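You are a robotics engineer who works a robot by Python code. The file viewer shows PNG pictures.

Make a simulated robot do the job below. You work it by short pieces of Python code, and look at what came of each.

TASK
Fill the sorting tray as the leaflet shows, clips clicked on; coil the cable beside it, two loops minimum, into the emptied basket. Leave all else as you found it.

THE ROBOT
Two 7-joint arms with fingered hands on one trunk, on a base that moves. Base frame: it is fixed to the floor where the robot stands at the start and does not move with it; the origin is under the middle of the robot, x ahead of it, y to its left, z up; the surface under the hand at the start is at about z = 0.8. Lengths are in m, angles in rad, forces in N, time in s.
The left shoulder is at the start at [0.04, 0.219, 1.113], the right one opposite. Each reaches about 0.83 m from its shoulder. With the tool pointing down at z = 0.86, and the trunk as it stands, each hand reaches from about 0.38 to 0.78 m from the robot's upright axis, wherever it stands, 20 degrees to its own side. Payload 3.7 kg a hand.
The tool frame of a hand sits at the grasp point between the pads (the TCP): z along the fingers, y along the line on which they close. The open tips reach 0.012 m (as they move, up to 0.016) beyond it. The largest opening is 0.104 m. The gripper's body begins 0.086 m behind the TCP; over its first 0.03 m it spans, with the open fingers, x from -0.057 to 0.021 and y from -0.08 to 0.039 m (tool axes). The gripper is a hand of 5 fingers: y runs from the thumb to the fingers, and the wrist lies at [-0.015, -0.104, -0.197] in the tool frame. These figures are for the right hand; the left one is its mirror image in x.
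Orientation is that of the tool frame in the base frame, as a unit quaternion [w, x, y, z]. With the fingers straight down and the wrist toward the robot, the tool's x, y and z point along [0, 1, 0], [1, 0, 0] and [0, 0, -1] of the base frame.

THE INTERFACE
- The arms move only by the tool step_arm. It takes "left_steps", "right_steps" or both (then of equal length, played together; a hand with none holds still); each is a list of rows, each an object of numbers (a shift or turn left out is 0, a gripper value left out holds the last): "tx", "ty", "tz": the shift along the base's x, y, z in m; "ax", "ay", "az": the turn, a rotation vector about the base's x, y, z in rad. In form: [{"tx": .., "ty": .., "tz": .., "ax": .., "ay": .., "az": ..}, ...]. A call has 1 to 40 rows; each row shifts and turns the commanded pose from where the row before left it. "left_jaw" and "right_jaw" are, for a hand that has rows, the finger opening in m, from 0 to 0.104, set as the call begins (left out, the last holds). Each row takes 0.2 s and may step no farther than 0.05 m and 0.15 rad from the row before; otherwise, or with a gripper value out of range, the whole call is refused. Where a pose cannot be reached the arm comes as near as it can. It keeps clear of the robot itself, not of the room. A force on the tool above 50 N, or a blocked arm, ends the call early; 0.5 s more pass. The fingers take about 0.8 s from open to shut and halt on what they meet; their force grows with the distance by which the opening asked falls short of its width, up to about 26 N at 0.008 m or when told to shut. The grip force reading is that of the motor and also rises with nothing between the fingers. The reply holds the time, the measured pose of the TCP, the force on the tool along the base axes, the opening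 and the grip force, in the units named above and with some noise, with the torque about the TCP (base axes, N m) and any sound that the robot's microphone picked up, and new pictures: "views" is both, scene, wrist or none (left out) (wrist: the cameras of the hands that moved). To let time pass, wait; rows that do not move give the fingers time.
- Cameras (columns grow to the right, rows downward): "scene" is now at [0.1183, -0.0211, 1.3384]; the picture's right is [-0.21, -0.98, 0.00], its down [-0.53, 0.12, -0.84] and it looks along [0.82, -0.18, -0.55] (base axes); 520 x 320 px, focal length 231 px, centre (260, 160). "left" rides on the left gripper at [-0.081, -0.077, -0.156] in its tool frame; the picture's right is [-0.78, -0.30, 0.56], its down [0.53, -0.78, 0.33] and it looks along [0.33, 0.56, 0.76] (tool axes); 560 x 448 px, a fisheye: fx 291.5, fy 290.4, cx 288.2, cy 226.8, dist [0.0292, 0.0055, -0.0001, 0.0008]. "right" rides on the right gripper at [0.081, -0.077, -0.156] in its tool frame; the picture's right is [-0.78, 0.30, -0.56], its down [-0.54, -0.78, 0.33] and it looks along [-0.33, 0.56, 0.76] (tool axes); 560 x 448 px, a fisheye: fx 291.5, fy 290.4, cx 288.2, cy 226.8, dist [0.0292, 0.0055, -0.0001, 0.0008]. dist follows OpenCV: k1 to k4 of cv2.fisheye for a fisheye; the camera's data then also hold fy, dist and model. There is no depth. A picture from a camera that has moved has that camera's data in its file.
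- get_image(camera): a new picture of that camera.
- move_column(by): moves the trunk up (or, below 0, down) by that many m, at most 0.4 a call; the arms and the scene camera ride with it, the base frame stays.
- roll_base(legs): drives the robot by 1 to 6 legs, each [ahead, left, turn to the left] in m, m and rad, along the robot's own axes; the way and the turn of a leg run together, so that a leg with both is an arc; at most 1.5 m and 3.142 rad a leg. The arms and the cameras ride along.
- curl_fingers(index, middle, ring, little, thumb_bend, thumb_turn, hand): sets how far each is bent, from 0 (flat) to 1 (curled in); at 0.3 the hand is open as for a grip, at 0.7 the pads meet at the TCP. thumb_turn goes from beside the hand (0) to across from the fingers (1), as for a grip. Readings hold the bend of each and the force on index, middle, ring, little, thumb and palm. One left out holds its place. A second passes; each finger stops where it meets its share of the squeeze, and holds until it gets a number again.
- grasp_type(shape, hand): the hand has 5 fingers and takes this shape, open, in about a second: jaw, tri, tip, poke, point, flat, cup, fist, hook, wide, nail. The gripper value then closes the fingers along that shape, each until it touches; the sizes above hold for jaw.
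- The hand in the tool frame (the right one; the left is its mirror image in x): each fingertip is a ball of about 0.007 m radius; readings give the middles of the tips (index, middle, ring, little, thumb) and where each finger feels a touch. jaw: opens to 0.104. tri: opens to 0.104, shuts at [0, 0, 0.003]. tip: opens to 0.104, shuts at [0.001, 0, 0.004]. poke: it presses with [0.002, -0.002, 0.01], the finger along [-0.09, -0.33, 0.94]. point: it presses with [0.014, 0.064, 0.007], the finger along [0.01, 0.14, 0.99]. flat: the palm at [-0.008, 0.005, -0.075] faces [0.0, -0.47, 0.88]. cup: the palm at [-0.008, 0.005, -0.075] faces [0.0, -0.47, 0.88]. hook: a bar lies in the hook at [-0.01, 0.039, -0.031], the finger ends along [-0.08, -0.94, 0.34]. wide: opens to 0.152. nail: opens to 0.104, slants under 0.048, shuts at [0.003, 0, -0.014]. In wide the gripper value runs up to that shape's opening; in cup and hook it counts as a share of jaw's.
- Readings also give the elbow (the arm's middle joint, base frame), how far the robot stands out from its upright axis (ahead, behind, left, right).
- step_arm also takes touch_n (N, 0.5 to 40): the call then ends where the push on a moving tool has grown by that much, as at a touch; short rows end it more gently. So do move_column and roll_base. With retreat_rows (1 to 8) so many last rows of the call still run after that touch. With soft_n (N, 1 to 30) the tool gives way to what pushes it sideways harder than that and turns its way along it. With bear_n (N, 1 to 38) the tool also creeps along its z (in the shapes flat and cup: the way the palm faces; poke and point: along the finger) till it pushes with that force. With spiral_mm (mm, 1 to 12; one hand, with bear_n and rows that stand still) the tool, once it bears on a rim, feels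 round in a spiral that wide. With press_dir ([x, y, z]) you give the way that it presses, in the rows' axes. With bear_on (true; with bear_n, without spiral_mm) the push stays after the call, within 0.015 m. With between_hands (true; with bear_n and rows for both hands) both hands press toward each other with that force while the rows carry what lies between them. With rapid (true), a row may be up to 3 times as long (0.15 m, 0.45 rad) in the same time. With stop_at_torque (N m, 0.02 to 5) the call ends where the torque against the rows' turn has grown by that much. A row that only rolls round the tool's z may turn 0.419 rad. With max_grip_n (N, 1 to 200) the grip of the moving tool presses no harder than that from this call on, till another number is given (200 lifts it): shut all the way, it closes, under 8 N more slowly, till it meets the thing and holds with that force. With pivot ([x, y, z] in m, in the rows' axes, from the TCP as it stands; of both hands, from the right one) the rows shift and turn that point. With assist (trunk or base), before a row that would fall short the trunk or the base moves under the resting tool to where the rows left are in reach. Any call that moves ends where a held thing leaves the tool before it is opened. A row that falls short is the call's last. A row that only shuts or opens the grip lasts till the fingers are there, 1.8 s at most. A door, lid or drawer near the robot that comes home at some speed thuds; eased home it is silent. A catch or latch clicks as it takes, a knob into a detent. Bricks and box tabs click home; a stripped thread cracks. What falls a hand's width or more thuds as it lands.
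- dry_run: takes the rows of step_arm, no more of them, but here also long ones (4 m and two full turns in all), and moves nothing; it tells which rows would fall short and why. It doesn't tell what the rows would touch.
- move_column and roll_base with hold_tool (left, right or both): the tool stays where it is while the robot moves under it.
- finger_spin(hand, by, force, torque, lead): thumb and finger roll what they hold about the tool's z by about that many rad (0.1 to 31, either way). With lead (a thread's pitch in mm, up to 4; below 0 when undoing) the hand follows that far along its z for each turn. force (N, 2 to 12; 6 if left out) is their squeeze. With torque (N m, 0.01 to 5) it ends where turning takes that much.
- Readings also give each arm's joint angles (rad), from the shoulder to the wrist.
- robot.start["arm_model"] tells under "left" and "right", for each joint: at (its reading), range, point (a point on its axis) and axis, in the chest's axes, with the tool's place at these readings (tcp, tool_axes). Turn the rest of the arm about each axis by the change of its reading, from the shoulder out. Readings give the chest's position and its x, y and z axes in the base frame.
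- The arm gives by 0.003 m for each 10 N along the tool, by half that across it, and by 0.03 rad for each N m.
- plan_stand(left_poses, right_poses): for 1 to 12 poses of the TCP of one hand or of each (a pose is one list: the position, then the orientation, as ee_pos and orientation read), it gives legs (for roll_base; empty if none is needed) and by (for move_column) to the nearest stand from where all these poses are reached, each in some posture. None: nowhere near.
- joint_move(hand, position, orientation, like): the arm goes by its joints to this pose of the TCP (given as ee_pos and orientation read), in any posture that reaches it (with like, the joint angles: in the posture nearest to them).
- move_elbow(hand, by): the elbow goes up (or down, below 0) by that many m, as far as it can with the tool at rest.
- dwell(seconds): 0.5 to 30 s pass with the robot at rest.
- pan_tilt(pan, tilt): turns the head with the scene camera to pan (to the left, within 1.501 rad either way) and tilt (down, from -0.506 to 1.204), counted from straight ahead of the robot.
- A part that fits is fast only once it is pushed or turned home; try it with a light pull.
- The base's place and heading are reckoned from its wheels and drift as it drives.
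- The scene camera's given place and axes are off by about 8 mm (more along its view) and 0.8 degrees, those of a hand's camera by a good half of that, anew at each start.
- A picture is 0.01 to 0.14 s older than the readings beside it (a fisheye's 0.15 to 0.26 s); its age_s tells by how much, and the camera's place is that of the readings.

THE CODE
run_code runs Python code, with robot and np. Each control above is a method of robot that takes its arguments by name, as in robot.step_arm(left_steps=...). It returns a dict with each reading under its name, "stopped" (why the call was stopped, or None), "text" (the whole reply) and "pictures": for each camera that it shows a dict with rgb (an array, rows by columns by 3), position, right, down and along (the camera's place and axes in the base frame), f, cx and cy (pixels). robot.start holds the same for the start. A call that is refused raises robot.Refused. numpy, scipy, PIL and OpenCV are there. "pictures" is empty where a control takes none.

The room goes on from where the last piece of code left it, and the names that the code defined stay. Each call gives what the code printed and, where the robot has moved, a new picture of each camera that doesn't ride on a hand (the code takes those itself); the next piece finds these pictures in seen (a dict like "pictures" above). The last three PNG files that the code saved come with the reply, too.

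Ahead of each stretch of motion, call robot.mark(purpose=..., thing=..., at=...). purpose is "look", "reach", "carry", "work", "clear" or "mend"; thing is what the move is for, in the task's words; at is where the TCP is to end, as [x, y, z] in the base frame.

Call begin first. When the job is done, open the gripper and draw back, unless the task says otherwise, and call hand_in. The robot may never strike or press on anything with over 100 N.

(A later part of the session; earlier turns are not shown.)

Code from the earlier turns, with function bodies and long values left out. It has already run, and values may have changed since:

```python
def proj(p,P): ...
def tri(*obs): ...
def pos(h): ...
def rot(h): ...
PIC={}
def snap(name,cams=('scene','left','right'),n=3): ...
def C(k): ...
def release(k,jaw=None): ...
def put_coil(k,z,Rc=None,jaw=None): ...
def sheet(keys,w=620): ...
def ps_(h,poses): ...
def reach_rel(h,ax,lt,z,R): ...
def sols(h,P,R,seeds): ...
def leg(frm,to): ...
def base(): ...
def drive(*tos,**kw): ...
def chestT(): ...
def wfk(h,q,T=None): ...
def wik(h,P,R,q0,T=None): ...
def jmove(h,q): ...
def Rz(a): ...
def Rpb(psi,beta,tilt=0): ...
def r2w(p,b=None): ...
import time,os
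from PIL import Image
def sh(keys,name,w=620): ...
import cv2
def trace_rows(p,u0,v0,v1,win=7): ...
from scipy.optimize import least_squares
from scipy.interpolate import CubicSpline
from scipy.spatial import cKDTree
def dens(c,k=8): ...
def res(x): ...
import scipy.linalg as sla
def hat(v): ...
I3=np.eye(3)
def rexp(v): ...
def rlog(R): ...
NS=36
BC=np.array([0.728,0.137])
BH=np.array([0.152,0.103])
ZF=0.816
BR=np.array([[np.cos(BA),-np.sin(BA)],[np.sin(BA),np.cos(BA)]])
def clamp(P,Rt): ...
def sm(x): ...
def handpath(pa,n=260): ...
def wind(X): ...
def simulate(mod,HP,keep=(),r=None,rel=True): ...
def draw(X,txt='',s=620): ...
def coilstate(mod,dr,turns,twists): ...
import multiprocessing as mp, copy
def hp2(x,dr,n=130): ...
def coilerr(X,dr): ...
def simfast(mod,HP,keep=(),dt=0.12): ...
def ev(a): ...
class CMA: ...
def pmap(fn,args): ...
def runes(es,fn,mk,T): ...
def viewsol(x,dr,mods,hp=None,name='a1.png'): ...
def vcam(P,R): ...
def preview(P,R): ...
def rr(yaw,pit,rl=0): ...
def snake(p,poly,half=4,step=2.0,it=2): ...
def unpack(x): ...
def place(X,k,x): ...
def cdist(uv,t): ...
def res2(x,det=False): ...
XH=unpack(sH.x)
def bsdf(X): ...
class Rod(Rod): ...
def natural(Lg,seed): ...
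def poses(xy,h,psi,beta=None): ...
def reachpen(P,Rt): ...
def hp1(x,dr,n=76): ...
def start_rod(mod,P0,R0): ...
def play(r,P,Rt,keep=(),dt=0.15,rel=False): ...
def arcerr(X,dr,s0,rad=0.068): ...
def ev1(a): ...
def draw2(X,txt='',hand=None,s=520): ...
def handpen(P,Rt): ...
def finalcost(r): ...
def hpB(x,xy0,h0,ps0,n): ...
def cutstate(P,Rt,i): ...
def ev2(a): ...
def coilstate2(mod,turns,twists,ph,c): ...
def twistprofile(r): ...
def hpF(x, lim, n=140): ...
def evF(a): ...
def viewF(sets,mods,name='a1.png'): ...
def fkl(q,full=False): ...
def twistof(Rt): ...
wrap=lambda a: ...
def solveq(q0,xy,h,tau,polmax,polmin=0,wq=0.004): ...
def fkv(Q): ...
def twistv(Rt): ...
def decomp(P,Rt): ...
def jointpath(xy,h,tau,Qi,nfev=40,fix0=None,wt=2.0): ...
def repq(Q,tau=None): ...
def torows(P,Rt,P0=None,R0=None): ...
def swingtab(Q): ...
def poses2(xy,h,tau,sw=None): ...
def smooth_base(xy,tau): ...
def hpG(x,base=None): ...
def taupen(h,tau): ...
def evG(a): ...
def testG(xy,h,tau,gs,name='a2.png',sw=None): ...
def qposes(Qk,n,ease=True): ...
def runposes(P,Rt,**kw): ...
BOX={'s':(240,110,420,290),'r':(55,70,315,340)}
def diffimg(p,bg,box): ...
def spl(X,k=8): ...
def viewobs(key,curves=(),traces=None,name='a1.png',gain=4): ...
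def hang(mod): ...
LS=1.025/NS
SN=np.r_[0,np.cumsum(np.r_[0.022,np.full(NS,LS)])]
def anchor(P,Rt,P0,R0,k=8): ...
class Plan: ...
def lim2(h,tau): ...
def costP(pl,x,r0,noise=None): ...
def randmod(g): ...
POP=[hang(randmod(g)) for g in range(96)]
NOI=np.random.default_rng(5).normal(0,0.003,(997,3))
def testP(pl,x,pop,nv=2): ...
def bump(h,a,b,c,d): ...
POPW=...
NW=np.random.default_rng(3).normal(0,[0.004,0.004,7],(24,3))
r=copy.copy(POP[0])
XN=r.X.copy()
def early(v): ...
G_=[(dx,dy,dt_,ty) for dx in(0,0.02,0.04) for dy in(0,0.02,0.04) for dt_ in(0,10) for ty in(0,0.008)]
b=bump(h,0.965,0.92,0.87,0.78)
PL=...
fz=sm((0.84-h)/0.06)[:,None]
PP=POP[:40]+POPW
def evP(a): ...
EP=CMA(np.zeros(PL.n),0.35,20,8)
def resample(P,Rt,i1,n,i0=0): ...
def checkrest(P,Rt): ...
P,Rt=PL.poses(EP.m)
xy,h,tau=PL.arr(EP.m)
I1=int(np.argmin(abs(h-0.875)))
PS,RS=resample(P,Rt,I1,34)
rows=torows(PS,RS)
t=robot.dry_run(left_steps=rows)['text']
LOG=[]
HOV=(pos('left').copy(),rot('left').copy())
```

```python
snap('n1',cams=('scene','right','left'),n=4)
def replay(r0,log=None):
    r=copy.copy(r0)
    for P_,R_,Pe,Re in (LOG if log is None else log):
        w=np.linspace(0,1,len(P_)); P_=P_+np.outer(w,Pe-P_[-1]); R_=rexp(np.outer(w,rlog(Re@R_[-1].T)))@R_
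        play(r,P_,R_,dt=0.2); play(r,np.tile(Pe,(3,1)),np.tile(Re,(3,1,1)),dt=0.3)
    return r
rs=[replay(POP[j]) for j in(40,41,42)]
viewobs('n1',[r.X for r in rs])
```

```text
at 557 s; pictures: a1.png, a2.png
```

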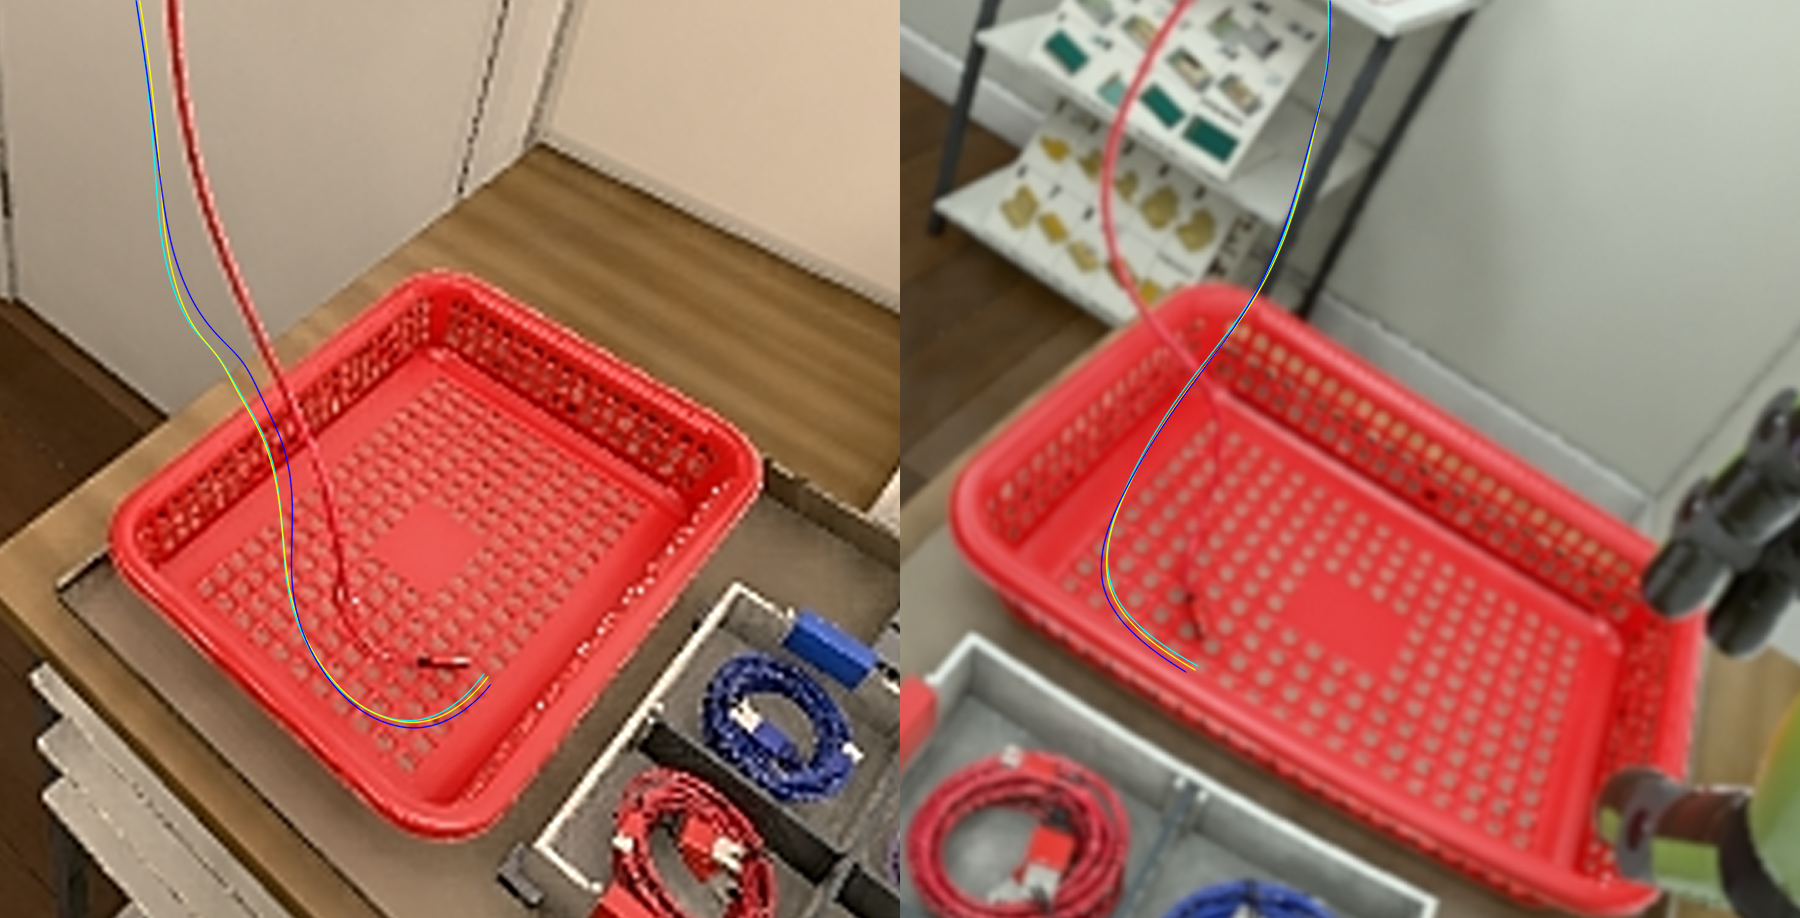

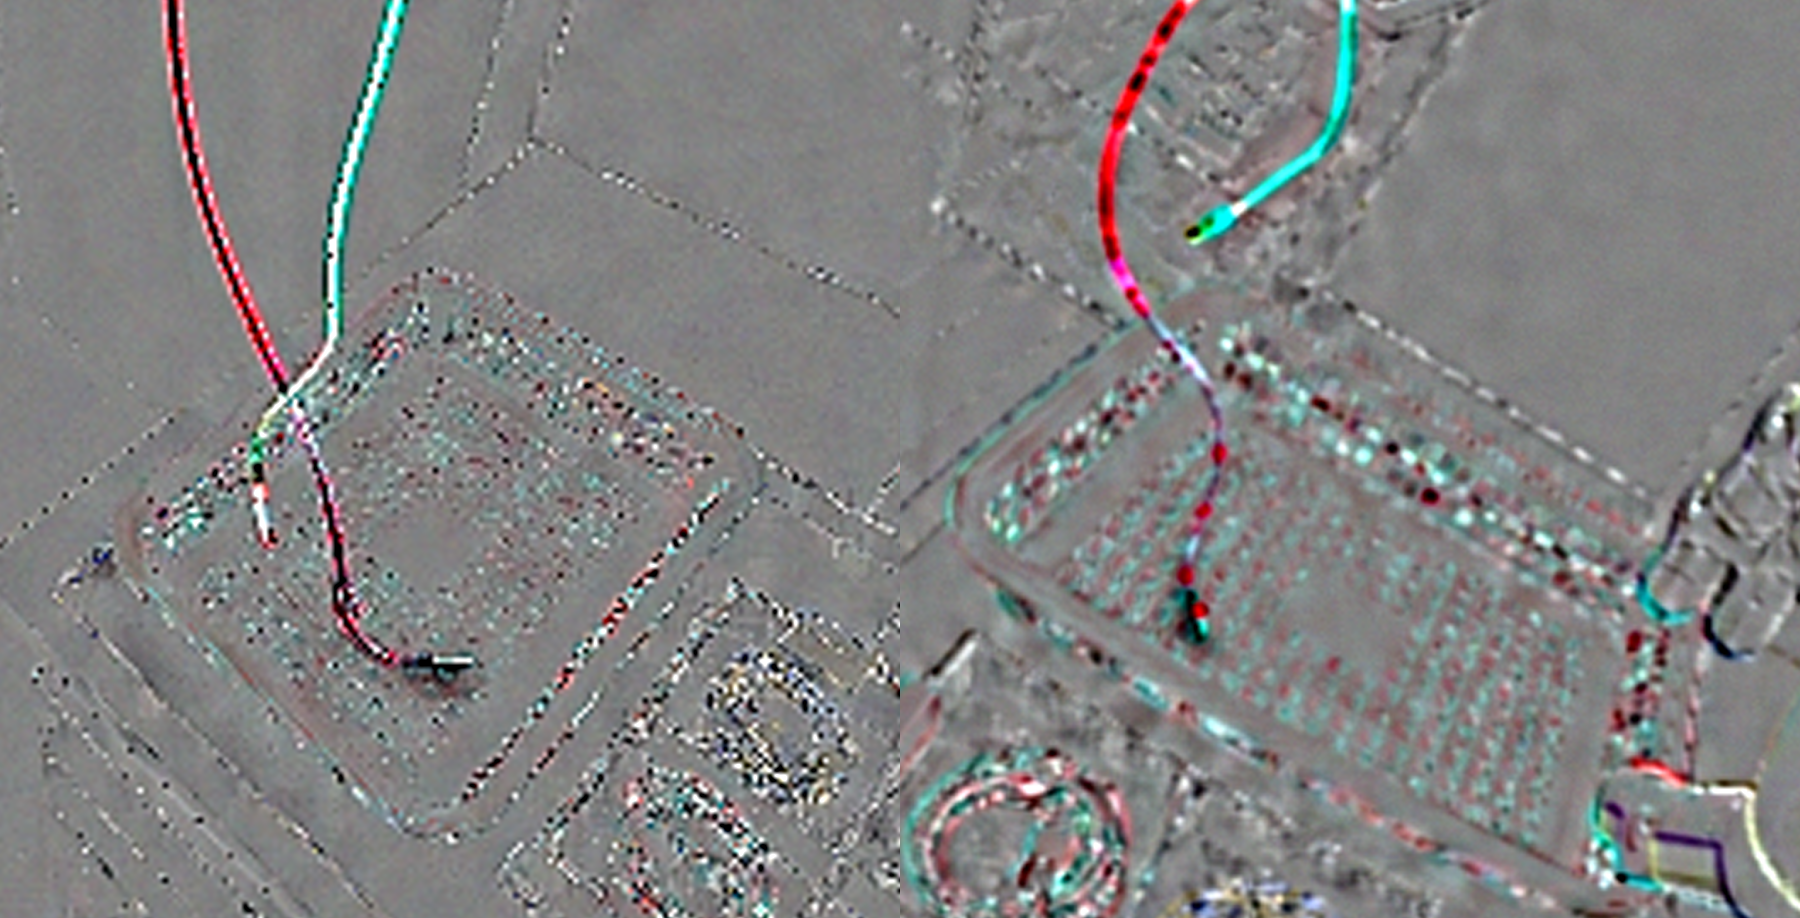

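```python
def fromview(pts,c):
    a=np.array(pts,float); return a/5+BOX['s'][:2] if c=='s' else (a-[900,0])/3.4+BOX['r'][:2]
def densify(c,step=4.0):
    sk=np.r_[0,np.cumsum(np.linalg.norm(np.diff(c,axis=0),axis=1))]; return CubicSpline(sk,c)(np.linspace(0,sk[-1],int(sk[-1]/step)+2))
OBS={}
up=trace_rows(PIC['n1s'],248,0,110)[::4]
OBS['n1']=dict(nlog=1,s=np.vstack([up,densify(fromview([(172,5),(184,120),(208,220),(250,320),(293,400),(322,480),(336,550),(346,610),(372,648),(405,661),(440,663)],'s'))]),
  r=densify(fromview([(1184,5),(1140,70),(1110,160),(1113,250),(1148,318),(1190,365),(1215,410),(1219,455),(1205,510),(1187,565),(1188,603)],'r')),ts=fromview([(472,662)],'s')[0],tr=fromview([(1201,640)],'r')[0])
OBS['n0']=dict(nlog=0,s=densify(fromview([(642,5),(642,100),(628,180),(600,260),(560,322),(490,370),(425,415),(388,465),(384,510),(405,543)],'s')),
  r=densify(fromview([(1645,5),(1580,72),(1522,155),(1480,235),(1440,310),(1385,358),(1323,403),(1293,448),(1284,490)],'r')),ts=fromview([(438,568)],'s')[0],tr=fromview([(1280,530)],'r')[0])
print(tri((C('n1s'),*OBS['n1']['ts']),(C('n1r'),*OBS['n1']['tr'])))
for k in OBS: OBS[k]['cs']=C(k+'s'); OBS[k]['cr']=C(k+'r')
def obsres(X,o):
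    S=spl(X,6); out=[]
    for c in'sr':
        p=o['c'+c]; uv=np.asarray(proj(p,S)); dep=np.linalg.norm(S-np.array(p['position']),axis=1); ok=((S-p['position'])@np.array(p['along']))>0.1*dep; uv[~ok]=9e3
        d,i=cKDTree(uv).query(o[c]); out.append(np.abs(cdist(uv,o[c]))*(d<1.5)*dep[i]/p['f']+d*(d>=1.5)*dep[i]/p['f'])
        if 't'+c in o: out.append(2*np.abs(uv[-1]-o['t'+c])*dep[-1]/p['f'])
    return np.concatenate(out)
def one(r0): r=replay(r0); return np.sqrt((obsres(r.X,OBS['n1'])**2).mean()),np.sqrt((obsres(r0.X,OBS['n0'])**2).mean()),r.B**(1/3),r.mu,r.K[1,0]/r.K[1,1]
ALL=POP+POPW; sc=np.array(pmap(one,ALL)); o=np.argsort(sc[:,0]); print(sc[o[:14]].round(4)); print(sc[np.argsort(sc[:,1])[:6]].round(4))
viewobs('n1',[replay(ALL[j]).X for j in o[:3]],OBS['n1'])
```

```text
(array([0.67165576, 0.07259092, 0.82386445]), [array([-0., -0.]), array([-0.1,  0. ])])
[[0.0193 0.0111 0.0918 0.954  0.727 ]
 [0.0199 0.0086 0.0947 0.574  0.646 ]
 [0.0199 0.0106 0.0957 0.716  0.733 ]
 [0.02   0.0135 0.088  0.566  0.759 ]
 [0.0211 0.0112 0.0899 0.858  0.759 ]
 [0.0376 0.0077 0.1095 0.472  1.302 ]
 [0.0386 0.0074 0.1099 0.66   1.209 ]
 [0.0392 0.0049 0.1058 0.598  0.902 ]
 [0.0393 0.0058 0.106  0.833  1.037 ]
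 [0.0393 0.004  0.1004 0.46   1.042 ]
 [0.0393 0.0078 0.11   0.935  1.136 ]
 [0.0394 0.0063 0.1072 0.793  1.211 ]
 [0.0395 0.0058 0.1062 0.722  0.864 ]
 [0.0397 0.0048 0.1071 0.485  1.061 ]]
[[0.0442 0.002  0.0996 0.776  1.121 ]
 [0.0426 0.0023 0.1028 0.811  0.614 ]
 [0.0411 0.0025 0.1008 0.568  0.855 ]
 [0.0412 0.0025 0.1014 0.502  0.686 ]
 [0.0417 0.0026 0.1016 0.715  0.769 ]
 [0.0411 0.0026 0.1021 0.611  1.174 ]]
at 557 s; pictures: a1.png, a2.png
```

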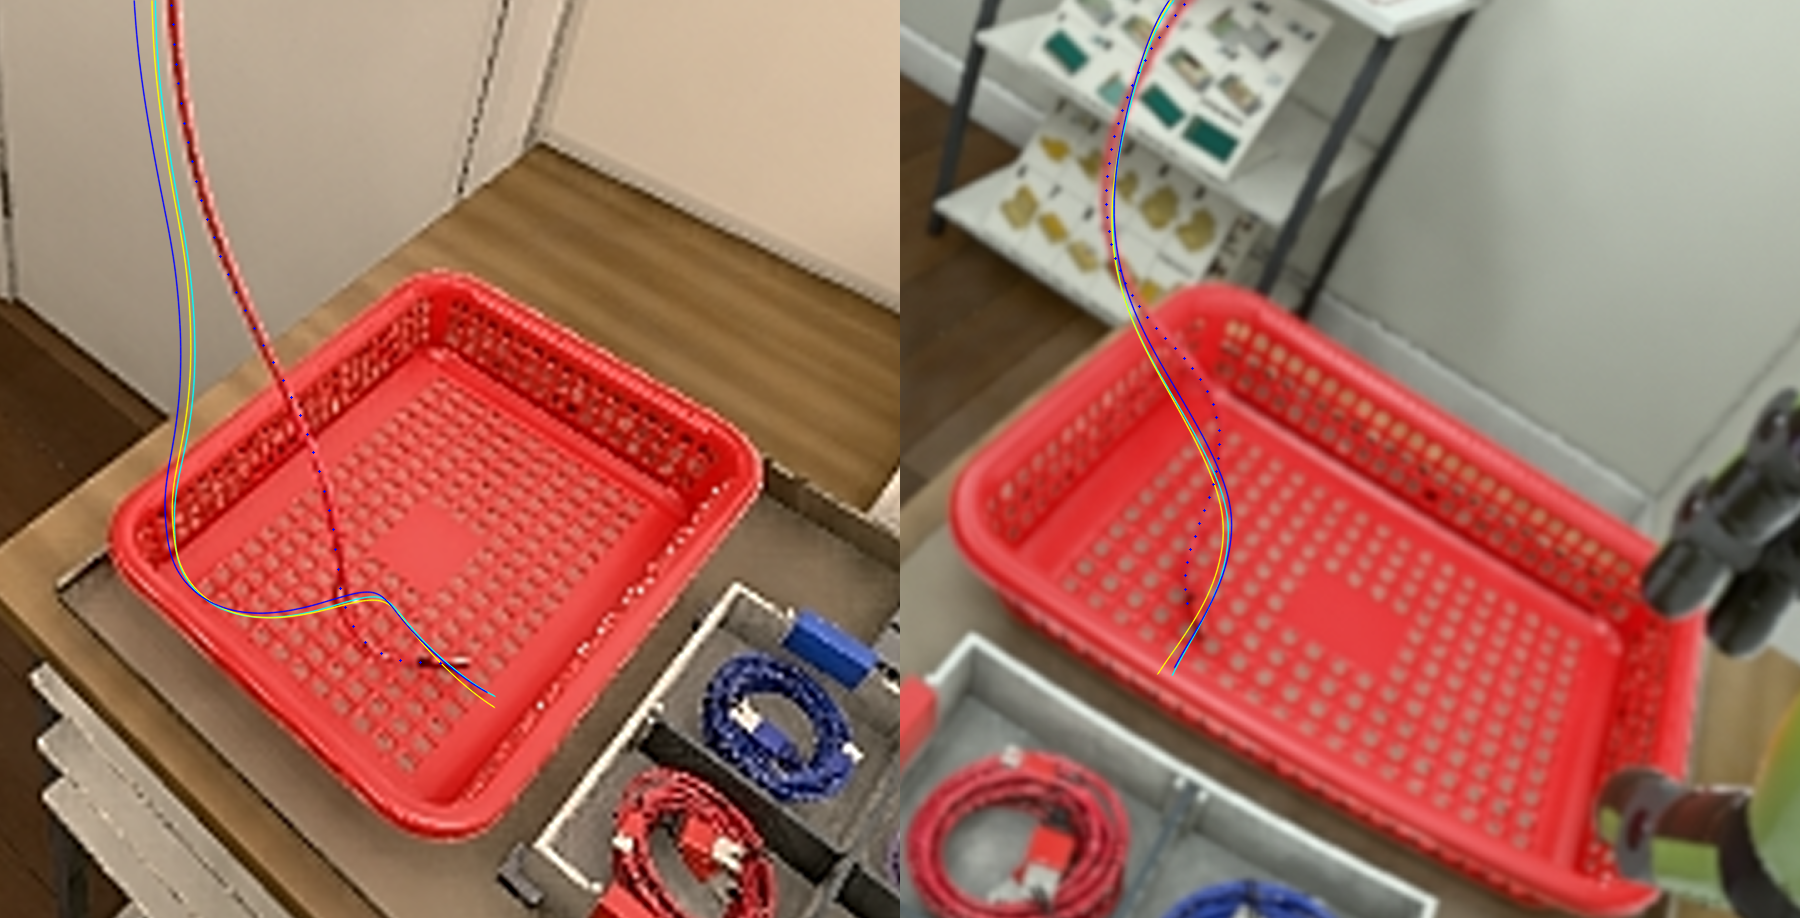

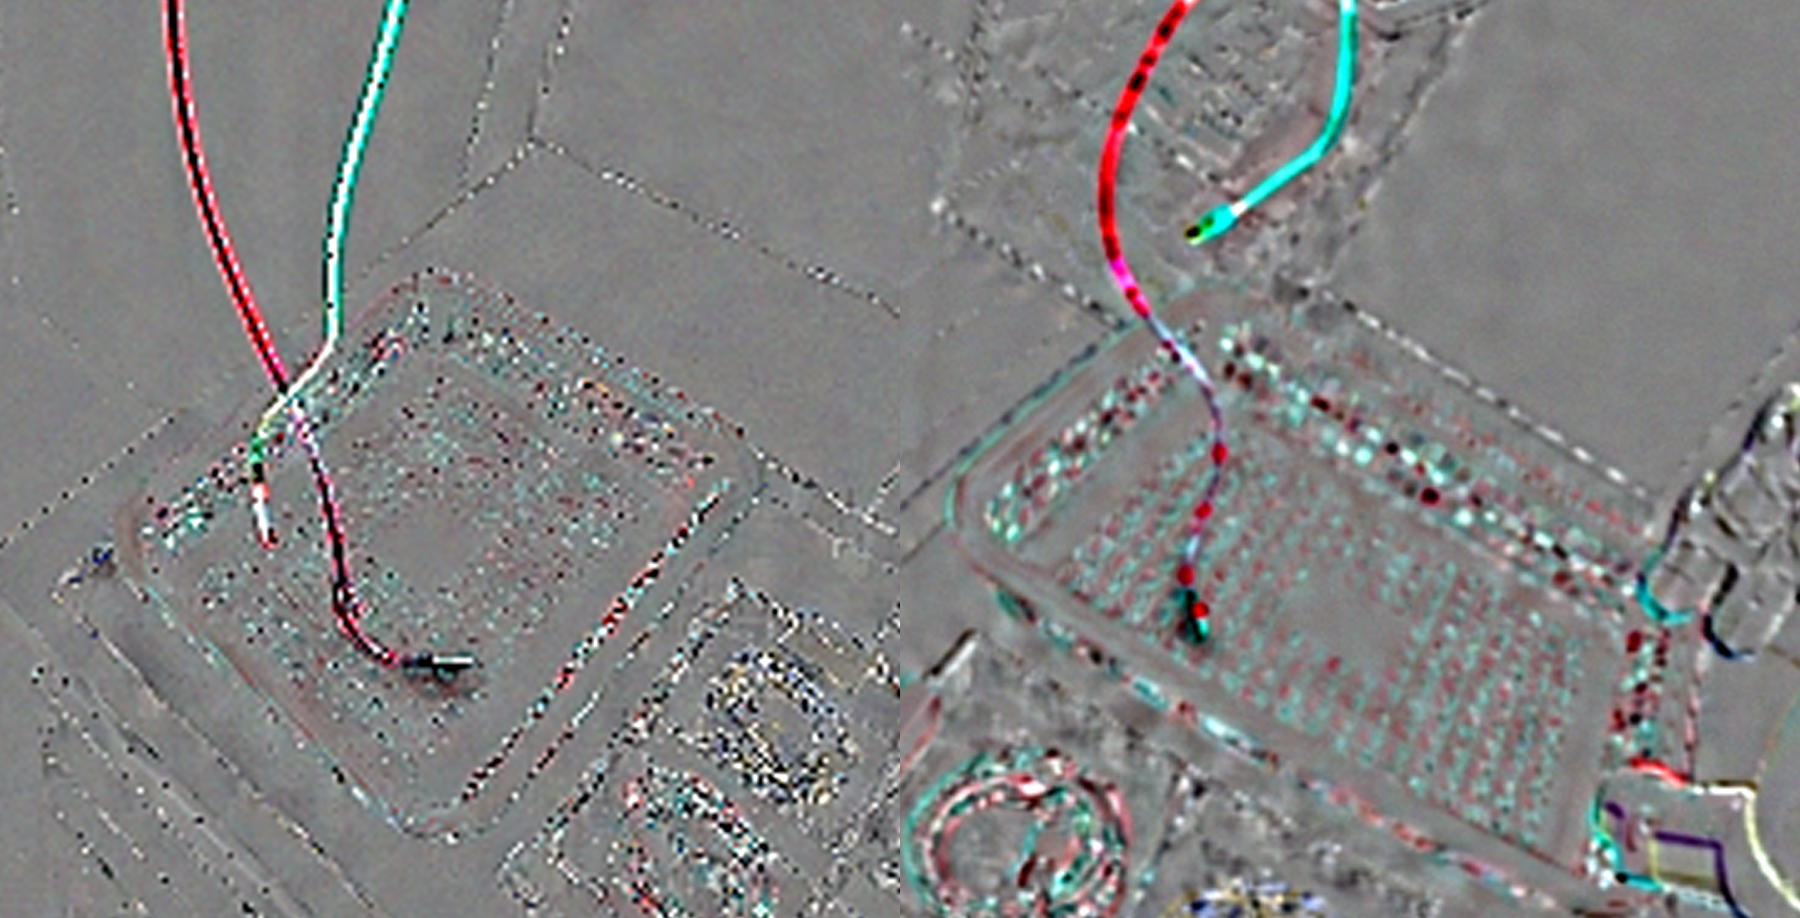

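```python
def geofit(X0,o,wsm=0.004,floor=True):
    # nodes near X0's shape, fixed lengths, matched to the traces
    n=len(X0); L=np.r_[0.022,np.full(NS,LS)]; K0=np.diff(X0,2,axis=0)
    def f(x):
        X=x.reshape(n,3); S=spl(X,4); out=[]
        for c in'sr':
            p=o['c'+c]; uv=np.asarray(proj(p,S)); dep=np.linalg.norm(S-np.array(p['position']),axis=1); uv[((S-p['position'])@np.array(p['along']))<0.1*dep]=9e3
            i=cKDTree(uv).query(o[c])[1]; out.append(cdist(uv,o[c])*dep[i]/p['f'])
            if 't'+c in o: out.append(2*(uv[-1]-o['t'+c])*dep[-1]/p['f'])
        return np.concatenate(out+[3*(np.linalg.norm(np.diff(X,axis=0),axis=1)-L),(X[:2]-X0[:2]).ravel(),0.5*np.diff(X[:7]-X0[:7],axis=0).ravel(),0.12*np.diff(X-X0,3,axis=0).ravel(),0.1*np.diff(X-X0,2,axis=0).ravel(),3*np.minimum(X[:,2]-ZF,0)])
    s=least_squares(f,X0.ravel(),x_scale=0.01,max_nfev=40); X=s.x.reshape(n,3); print('geofit rms',np.sqrt((obsres(X,o)**2).mean())); return X
r_=replay(ALL[o[1]]); XG1=geofit(r_.X,OBS['n1'])
def draw3(Xs,name='a2.png'):
    im=np.full((1000,1800,3),255,np.uint8); cols=[(220,0,0),(0,160,0),(0,0,255),(200,140,0),(0,170,170)]
    fs=[lambda p:(450-(p[1]-0.137)*2000,500-(p[0]-0.68)*2000),lambda p:(1130+(p[0]-0.62)*1000,980-(p[2]-ZF)*1000),lambda p:(1600-(p[1]-0.137)*1000,980-(p[2]-ZF)*1000)]
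    cs=[np.r_[BC+BR@(BH*k),ZF] for k in([1,1],[1,-1],[-1,-1],[-1,1])]
    for f in fs:
        cv2.polylines(im,[np.array([f(c) for c in cs]).astype(np.int32)],True,(150,150,150),1)
        for X,c in zip(Xs,cols):
            cv2.polylines(im,[np.array([f(p) for p in spl(X,4)]).astype(np.int32)],False,c,2,cv2.LINE_AA)
            for p in X[::-5]: cv2.circle(im,tuple(map(int,f(p))),4,c,-1)
    Image.fromarray(im).save(name)
viewobs('n1',[XG1],OBS['n1']); draw3([XG1,r_.X,rs[0].X]); print((XG1[-14:]*1000).round().astype(int).tolist())
```

```text
geofit rms 0.0005185500131392412
[[553, 138, 1082], [550, 122, 1059], [549, 112, 1032], [552, 107, 1004], [558, 108, 977], [571, 113, 952], [589, 121, 931], [608, 133, 913], [623, 142, 891], [634, 145, 865], [639, 139, 837], [643, 121, 816], [655, 95, 816], [672, 73, 824]]
at 557 s; pictures: a1.png, a2.png
```

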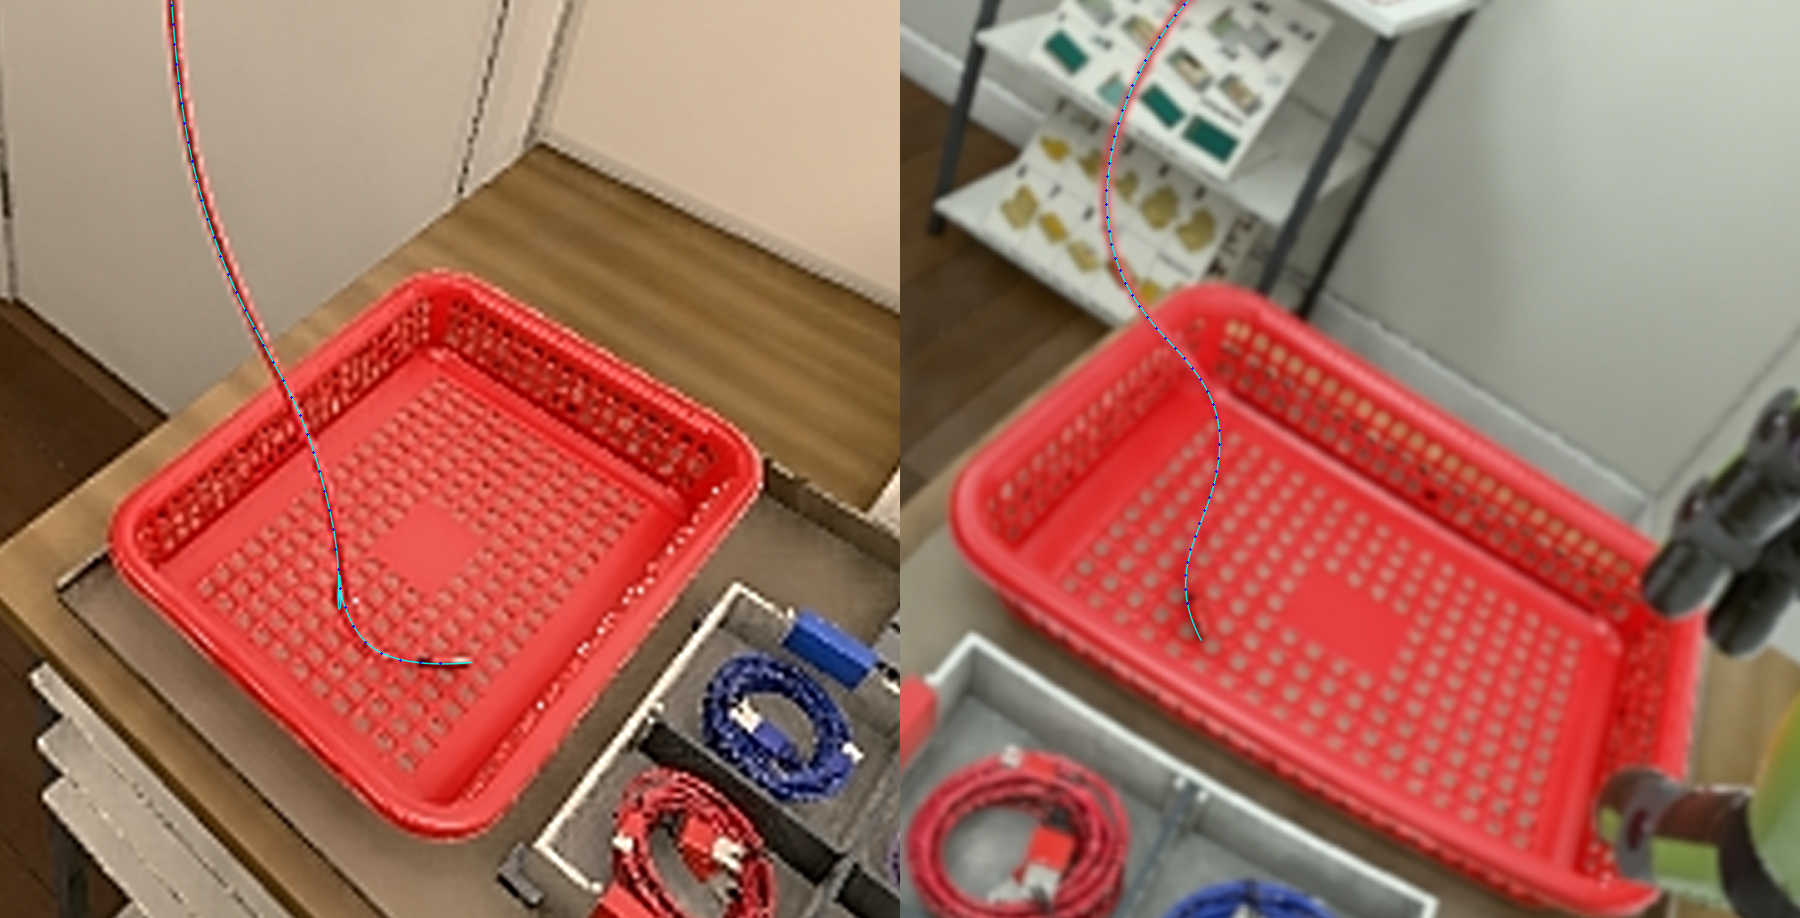

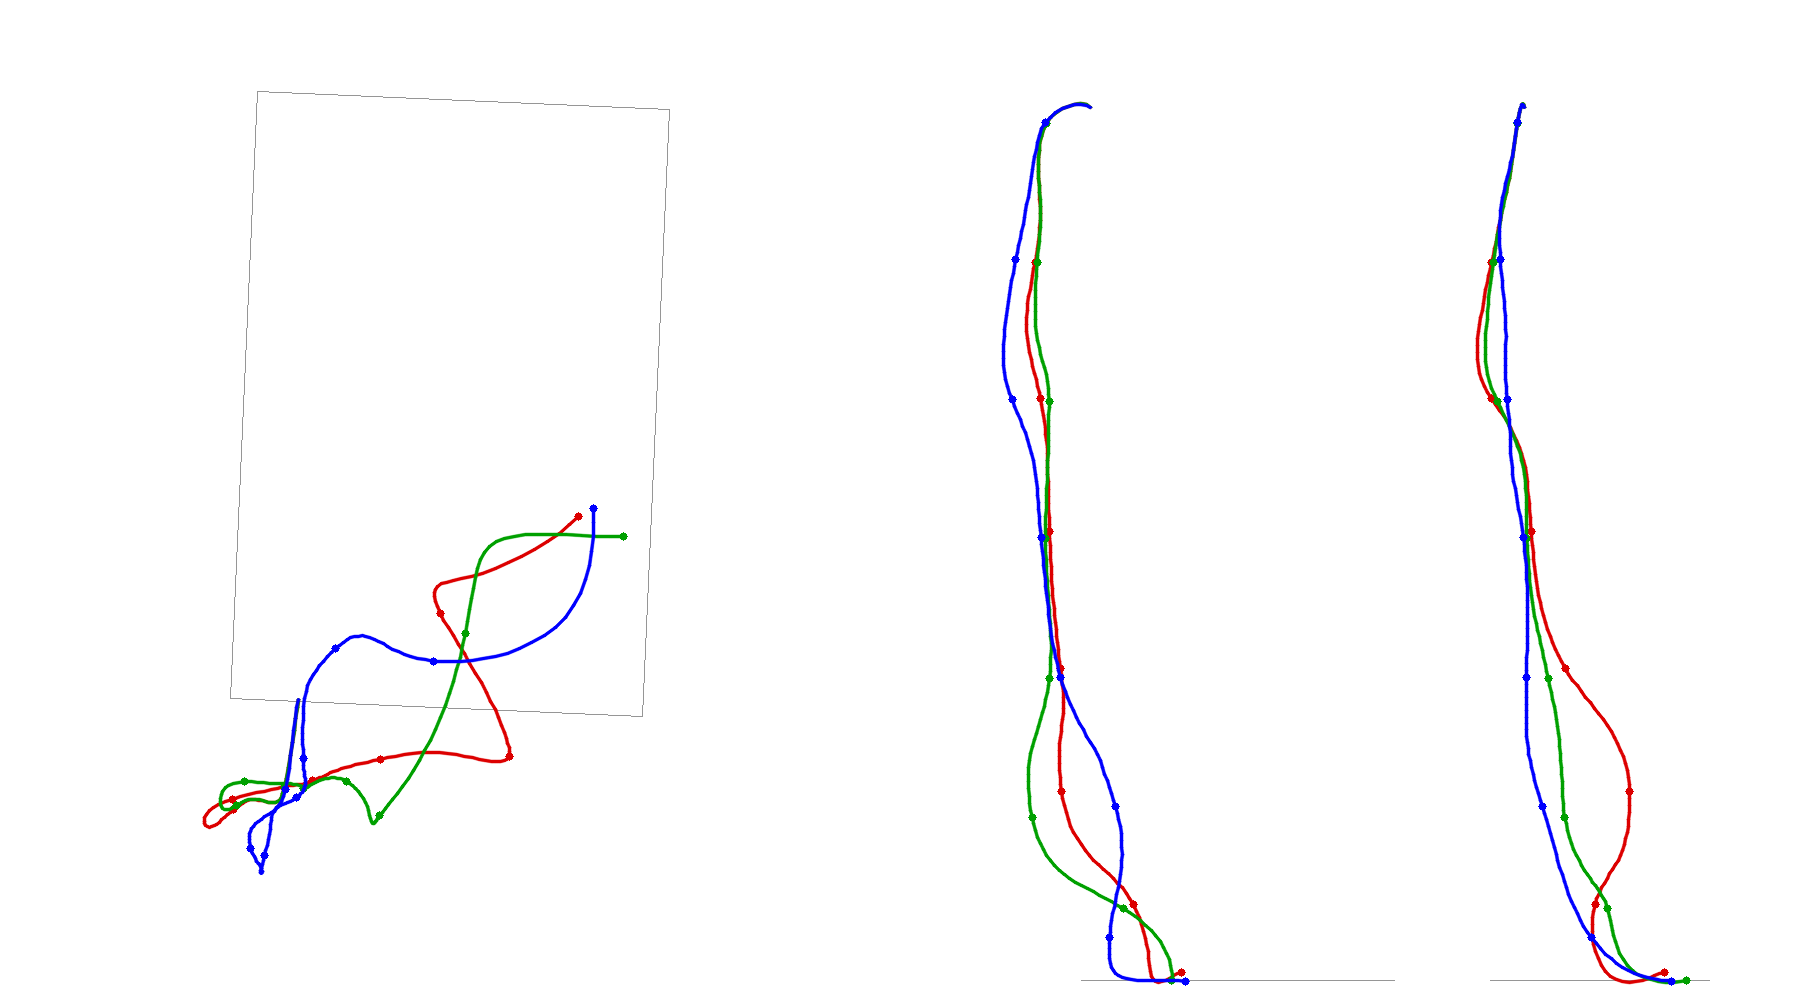

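```python
def nudge(r0,XG,P,Rt,n=25,dt=0.03):
    r=copy.copy(r0); Pc,Rc=clamp(P,Rt); mu=r.mu; r.mu=0
    for i in range(n):
        r.V=(XG-r.X)/(0.9*dt); r.step(Pc,Rc,dt=dt,it=4)
    r.mu=mu; r.V*=0; return r
def settle(r,P,Rt,n=12,dt=0.2):
    r=copy.copy(r); play(r,np.tile(P,(n,1)),np.tile(Rt,(n,1,1)),dt=dt); return r
PN,RN=LOG[-1][2:]; base_r=replay(ALL[o[1]])
def variant(r0,Lg,mu,cb,seed=0):
    r=Rod(Lg,mu,cb,natural(Lg,seed)[0]); r.x0,r.R,r.X,r.V,r.lam=r0.x0,r0.R,r0.X,r0.V*0,r0.lam; return r
res_=[]
for zf in(0.816,0.811):
    ZF=zf
    for Lg in(0.09,0.1,0.11):
        for cb in(0.5,0.8,1.3,2.5):
            r1=nudge(variant(base_r,Lg,0.8,cb),XG1,PN,RN); r2=settle(r1,PN,RN)
            print(zf,Lg,cb,'nudged %.4f settled %.4f'%(np.sqrt((obsres(r1.X,OBS['n1'])**2).mean()),np.sqrt((obsres(r2.X,OBS['n1'])**2).mean())),r2.X[-1].round(3),r2.X[-10].round(3)); res_.append(r2.X)
ZF=0.816; print(XG1[-1],XG1[-10])
```

```text
0.816 0.09 0.5 nudged 0.0019 settled 0.0228 [0.655 0.067 0.815] [0.527 0.194 0.949]
0.816 0.09 0.8 nudged 0.0022 settled 0.0214 [0.653 0.068 0.815] [0.52  0.18  0.949]
0.816 0.09 1.3 nudged 0.0024 settled 0.0209 [0.651 0.068 0.815] [0.517 0.163 0.951]
0.816 0.09 2.5 nudged 0.0028 settled 0.0200 [0.65  0.068 0.815] [0.521 0.143 0.956]
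0.816 0.1 0.5 nudged 0.0023 settled 0.0223 [0.659 0.067 0.815] [0.519 0.177 0.952]
0.816 0.1 0.8 nudged 0.0024 settled 0.0230 [0.658 0.068 0.815] [0.516 0.161 0.954]
0.816 0.1 1.3 nudged 0.0026 settled 0.0227 [0.657 0.068 0.815] [0.518 0.146 0.958]
0.816 0.1 2.5 nudged 0.0029 settled 0.0211 [0.657 0.068 0.816] [0.528 0.13  0.964]
0.816 0.11 0.5 nudged 0.0026 settled 0.0235 [0.663 0.068 0.815] [0.518 0.158 0.957]
0.816 0.11 0.8 nudged 0.0027 settled 0.0241 [0.663 0.068 0.815] [0.52  0.143 0.961]
0.816 0.11 1.3 nudged 0.0028 settled 0.0236 [0.663 0.068 0.816] [0.526 0.132 0.966]
0.816 0.11 2.5 nudged 0.0029 settled 0.0227 [0.668 0.071 0.82 ] [0.555 0.127 0.976]
0.811 0.09 0.5 nudged 0.0025 settled 0.0217 [0.655 0.069 0.81 ] [0.528 0.19  0.949]
0.811 0.09 0.8 nudged 0.0028 settled 0.0211 [0.653 0.069 0.81 ] [0.522 0.177 0.949]
0.811 0.09 1.3 nudged 0.0030 settled 0.0203 [0.651 0.069 0.81 ] [0.52  0.161 0.951]
0.811 0.09 2.5 nudged 0.0034 settled 0.0190 [0.65  0.069 0.81 ] [0.525 0.14  0.957]
0.811 0.1 0.5 nudged 0.0027 settled 0.0219 [0.658 0.068 0.81 ] [0.521 0.175 0.952]
0.811 0.1 0.8 nudged 0.0029 settled 0.0217 [0.657 0.069 0.81 ] [0.519 0.159 0.954]
0.811 0.1 1.3 nudged 0.0031 settled 0.0214 [0.656 0.069 0.81 ] [0.522 0.144 0.958]
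0.811 0.1 2.5 nudged 0.0034 settled 0.0179 [0.663 0.071 0.817] [0.552 0.128 0.968]
0.811 0.11 0.5 nudged 0.0030 settled 0.0228 [0.662 0.069 0.81 ] [0.521 0.157 0.957]
0.811 0.11 0.8 nudged 0.0031 settled 0.0227 [0.662 0.069 0.81 ] [0.523 0.142 0.961]
0.811 0.11 1.3 nudged 0.0033 settled 0.0220 [0.662 0.069 0.811] [0.53  0.131 0.966]
0.811 0.11 2.5 nudged 0.0035 settled 0.0450 [0.678 0.08  0.811] [0.626 0.165 0.981]
[0.6716199  0.07258979 0.82390984] [0.55840866 0.10802617 0.97661601]
at 557 s; pictures: none, as the robot has not moved
```

```python
class Rod2(Rod):
    roll=0.; rollp=0.; fj=0.; zf=0.; Ov=None; Rv=None
    def pens(s,X): return Rod.pens(s,X-[0,0,s.zf])
    def step(s,P,Rc,dt=0.05,it=7):
        n=s.n; kc=LS/0.0004; m=s.w/9.81/dt**2; Xo=s.X; Xp=Xo+s.V*dt*0.9; Ro_=s.R; kp=2000.*s.held; kr=3.*s.held
        cr=s.B/LS*0.004; eps=4e-5; er=6e-4
        x0=s.x0.copy(); R=s.R.copy(); RoT=Ro_.transpose(0,2,1); Oo=rlog(RoT[:-1]@R[1:])
        rho=np.full(n,s.roll); rho[-1]+=s.rollp; rho[0]+=0.005
        def geo(x0,R):
            X=s.nodes(x0,R); L=rlog(np.concatenate([R[:-1].transpose(0,2,1)@R[1:],R@RoT,(R[0]@Rc.T)[None]])); O=L[:NS]; dr=L[NS:-1]; rc=L[-1]; d=O-s.O0
            pz,pw,sg=s.pens(X); D=X-Xo; sl=np.sqrt((D*D).sum(1)+eps**2); dO=O-Oo; so=np.sqrt((dO*dO).sum(1)+er*er); d2=(dr*dr).sum(1); sr=np.sqrt(d2+er*er)
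            E=0.5*(s.K*d*d).sum()+s.w@X[:,2]+0.5*kc*(pz@pz+(pw*pw).sum())+0.5*m@((X-Xp)**2).sum(1)+0.5*cr*d2.sum()+0.5*kp*((x0-P)**2).sum()+0.5*kr*rc@rc+s.fj*so.sum()
            return E,(X,O,d,pz,pw,sg,D,sl,dr,rc,dO,so,sr)
        def tq(fl):
            t=0.5*(fl[:-1]+fl[1:]); t[-1]=fl[-1]+fl[-2]+0.5*fl[-3]; return rho*t
        fl=s.lam; T=tq(fl); E,c=geo(x0,R); slp=np.sqrt((s.V*s.V).sum(1))*dt; ii=np.arange(1,n+1)
        for k in range(it):
            X,O,d,pz,pw,sg,D,sl,dr,rc,dO,so,sr=c
            first=k==0
            fw=s.mu*fl/(np.maximum(sl,slp) if first else sl); wo=s.fj/(np.maximum(so,0.01 if s.Ov is None else s.Ov) if first else so); wr=cr+T/(np.maximum(sr,0.01 if s.Rv is None else s.Rv) if first else sr)
            g=m[:,None]*(X-Xp)+fw[:,None]*D; g[:,2]+=s.w-kc*(pz+(pw*sg[1]).sum(1)); g[:,:2]+=(kc*pw*sg[0])@BR.T; g[0]+=kp*(x0-P)
            Wd=np.repeat((m+fw)[:,None],3,1); on=pw>0; Wd[:,2]+=kc*((pz>0)+(on*sg[1]).sum(1)); Wd[:,:2]+=kc*on*np.abs(sg[0]); Wd[0]+=kp
            F=np.cumsum(g[::-1],0)[::-1]; Wc=np.cumsum(Wd[::-1],0)[::-1]
            t=R[:,:,0]; e=t*s.len[:,None]; S=np.concatenate([I3[None],-hat(e)])
            G=(F[:,None,:]@S)[:,0]
            Sa=S.transpose(0,2,1).reshape(-1,3); H=Sa@(Sa*np.repeat(Wc,3,0)).T
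            Ho=hat(O); A=(I3+0.5*Ho+(Ho@Ho)/12)@R[1:].transpose(0,2,1)
            gj=((s.K*d+wo[:,None]*dO)[:,None,:]@A)[:,0]; Hj=A.transpose(0,2,1)@((s.K+wo[:,None])[:,:,None]*A)
            G[2:]+=gj; G[1:-1]-=gj; G[1:]+=wr[:,None]*dr; G[1]+=kr*rc
            Dg=np.maximum(-(F[1:]*e).sum(1),0)[:,None,None]*(I3-t[:,:,None]*t[:,None,:])+wr[:,None,None]*I3
            Dg[1:]+=Hj; Dg[:-1]+=Hj; Dg[0]+=kr*I3
            H4=H.reshape(n+1,3,n+1,3); H4[ii,:,ii,:]+=Dg; H4[ii[:-1],:,ii[1:],:]-=Hj
            dx=-sla.lapack.dposv(H.T,G.ravel(),lower=1,overwrite_a=1)[1].reshape(-1,3)
            al=min(1,0.4/(np.abs(dx[1:]).max()+1e-9)); E0=E+s.mu*fl@sl+T@sr
            for _ in range(5):
                x1=x0+al*dx[0]; R1=rexp(al*dx[1:])@R; E1,c1=geo(x1,R1)
                if E1+s.mu*fl@c1[7]+T@c1[12]<E0: break
                al*=0.4
            x0,R,E,c=x1,R1,E1,c1
            if k>=2 and k%2==0: fl=0.5*fl+0.5*np.minimum(kc*(c[3]+c[4].sum(1)),0.4); T=tq(fl)
        X=c[0]; s.lam=0.5*fl+0.5*np.minimum(kc*(c[3]+c[4].sum(1)),0.4); s.V=(X-Xo)/dt; s.X=X; s.x0=x0; s.R=R; s.Ov=c[11]; s.Rv=c[12]
        s.rim=getattr(s,'rim',0)+((c[4].sum(1)>0)&(X[:,2]>ZF+0.035)).any()
# hanging line -> frames, once
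def hangframes():
    P,Rc=clamp(np.zeros(3),Rpb(62.3,149.9)); sk=np.r_[0,np.cumsum(np.linalg.norm(np.diff(XH[::-1],axis=0),axis=1))]; ss=np.linspace(0,sk[-1],NS+1)
    Xs=np.c_[[np.interp(ss,sk,XH[::-1,j]) for j in range(3)]].T; return P,Rc,Xs
_HF=hangframes(); NB=12; BO=CubicSpline(np.linspace(0,1,NB),np.eye(NB),bc_type='natural')(np.linspace(0,1,NS))
NTH=11+2*NB
def mkrod(th):
    Lg=0.1*np.exp(0.07*th[0]); mu=0.7*np.exp(0.3*th[1]); cb=0.9*np.exp(0.45*th[2]); P,Rc,Xs=_HF
    T=np.diff(Xs,axis=0); T/=np.linalg.norm(T,axis=1)[:,None]; R=[Rc]
    for t in T:
        a=np.cross(R[-1][:,0],t); R.append(rexp(a*np.arcsin(np.linalg.norm(a))/(np.linalg.norm(a)+1e-12))@R[-1])
    R=np.array(R); r=Rod2(Lg,mu,cb,np.zeros((NS,3))); tm=0.04*np.exp(0.6*th[3]); r.w[-1]=LS/2+0.5*tm; r.w[-2]=LS+0.5*tm
    X=r.nodes(P,R); O=rlog(R[:-1].transpose(0,2,1)@R[1:]); Wc=np.cumsum(r.w[::-1])[::-1]; Mc=np.cumsum((r.w[:,None]*X)[::-1],0)[::-1]
    M=np.cross(Mc[2:]-Wc[2:,None]*X[1:-1],[0,0,-1.]); O0=O-np.einsum('nab,na->nb',R[1:],M)/r.K; O0[:3]*=np.array([0.3,0.6,0.8])[:,None]
    O0[:,1:]*=1-0.1*th[9]; O0[:,1:]+=1.5*LS*BO@th[11:].reshape(NB,2); r.O0=O0
    r.roll=0.0005*np.exp(1.0*th[4]); r.rollp=0.004*np.exp(0.6*th[5]); r.fj=r.B*0.4*np.exp(1.3*th[6]); r.zf=0.002*th[7]; r.len=r.len*(1+0.004*th[8]); r.len[0]=0.022+0.004*th[10]
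    return r
def hang2(th):
    r=mkrod(th); Pc,Rc=clamp(*HOV); fj=r.fj; r.fj=0; r.R=HR0.R; r.x0=HR0.x0; r.X=r.nodes(r.x0,r.R); r.V=r.X*0; r.lam=np.zeros(r.n+1)
    for i in range(5): r.step(Pc,Rc,dt=1.0,it=4)
    r.V*=0; r.fj=fj; r.rim=0; return r
HR0=POP[int(np.argmin(sc[:96,1]))]
def fullreplay(th):
    r=hang2(th); out={0:r.X}
    for j,L in enumerate(LOG): r=replay(r,[L]); out[j+1]=r.X
    return r,out
def idcost(th):
    r,out=fullreplay(th); e=sum(np.mean(np.log1p((obsres(out[o_['nlog']],o_)/0.004)**2))*o_.get('w',1) for o_ in OBS.values())
    e=e*12+0.5*th@th*0.5
    return e if np.isfinite(e) else 1e3
t0=time.time(); print(idcost(np.zeros(NTH)),time.time()-t0)
EI=CMA(np.zeros(NTH),0.9,30,3); runes(EI,idcost,lambda x,g:x,240)
def thshow(th):
    r=mkrod(th); print('Lg %.3f mu %.2f cb %.2f tip %.3f roll %.4f rollp %.4f fj/B %.2f zf %.4f'%(r.B**(1/3),r.mu,r.K[1,0]/r.K[1,1],2*r.w[-1]-LS,r.roll,r.rollp,r.fj/r.B,r.zf),th[8:11].round(1),np.abs(th[11:]).max().round(1))
thshow(EI.m); r,out=fullreplay(EI.m); print([np.sqrt((obsres(out[o_['nlog']],o_)**2).mean()).round(4) for o_ in OBS.values()]); viewobs('n1',[r.X]); draw3([XG1,r.X])
```

```text
45.44408453979905 0.0800926685333252
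240 201 0.0 [[9532, 9563], [9525, 9562], [9523, 9575], [9527, 9554], [9527, 9555], [9527, 9562], [9529, 9555], [9522, 9539], [9518, 9550], [9515, 9540], [9513, 9550], [9514, 9544]]
Lg 0.101 mu 0.69 cb 0.65 tip 0.126 roll 0.0008 rollp 0.0087 fj/B 0.22 zf 0.0005 [-0.3 -0.6  0.4] 0.8
[np.float64(0.006), np.float64(0.0018)]
at 557 s; pictures: a1.png, a2.png
```

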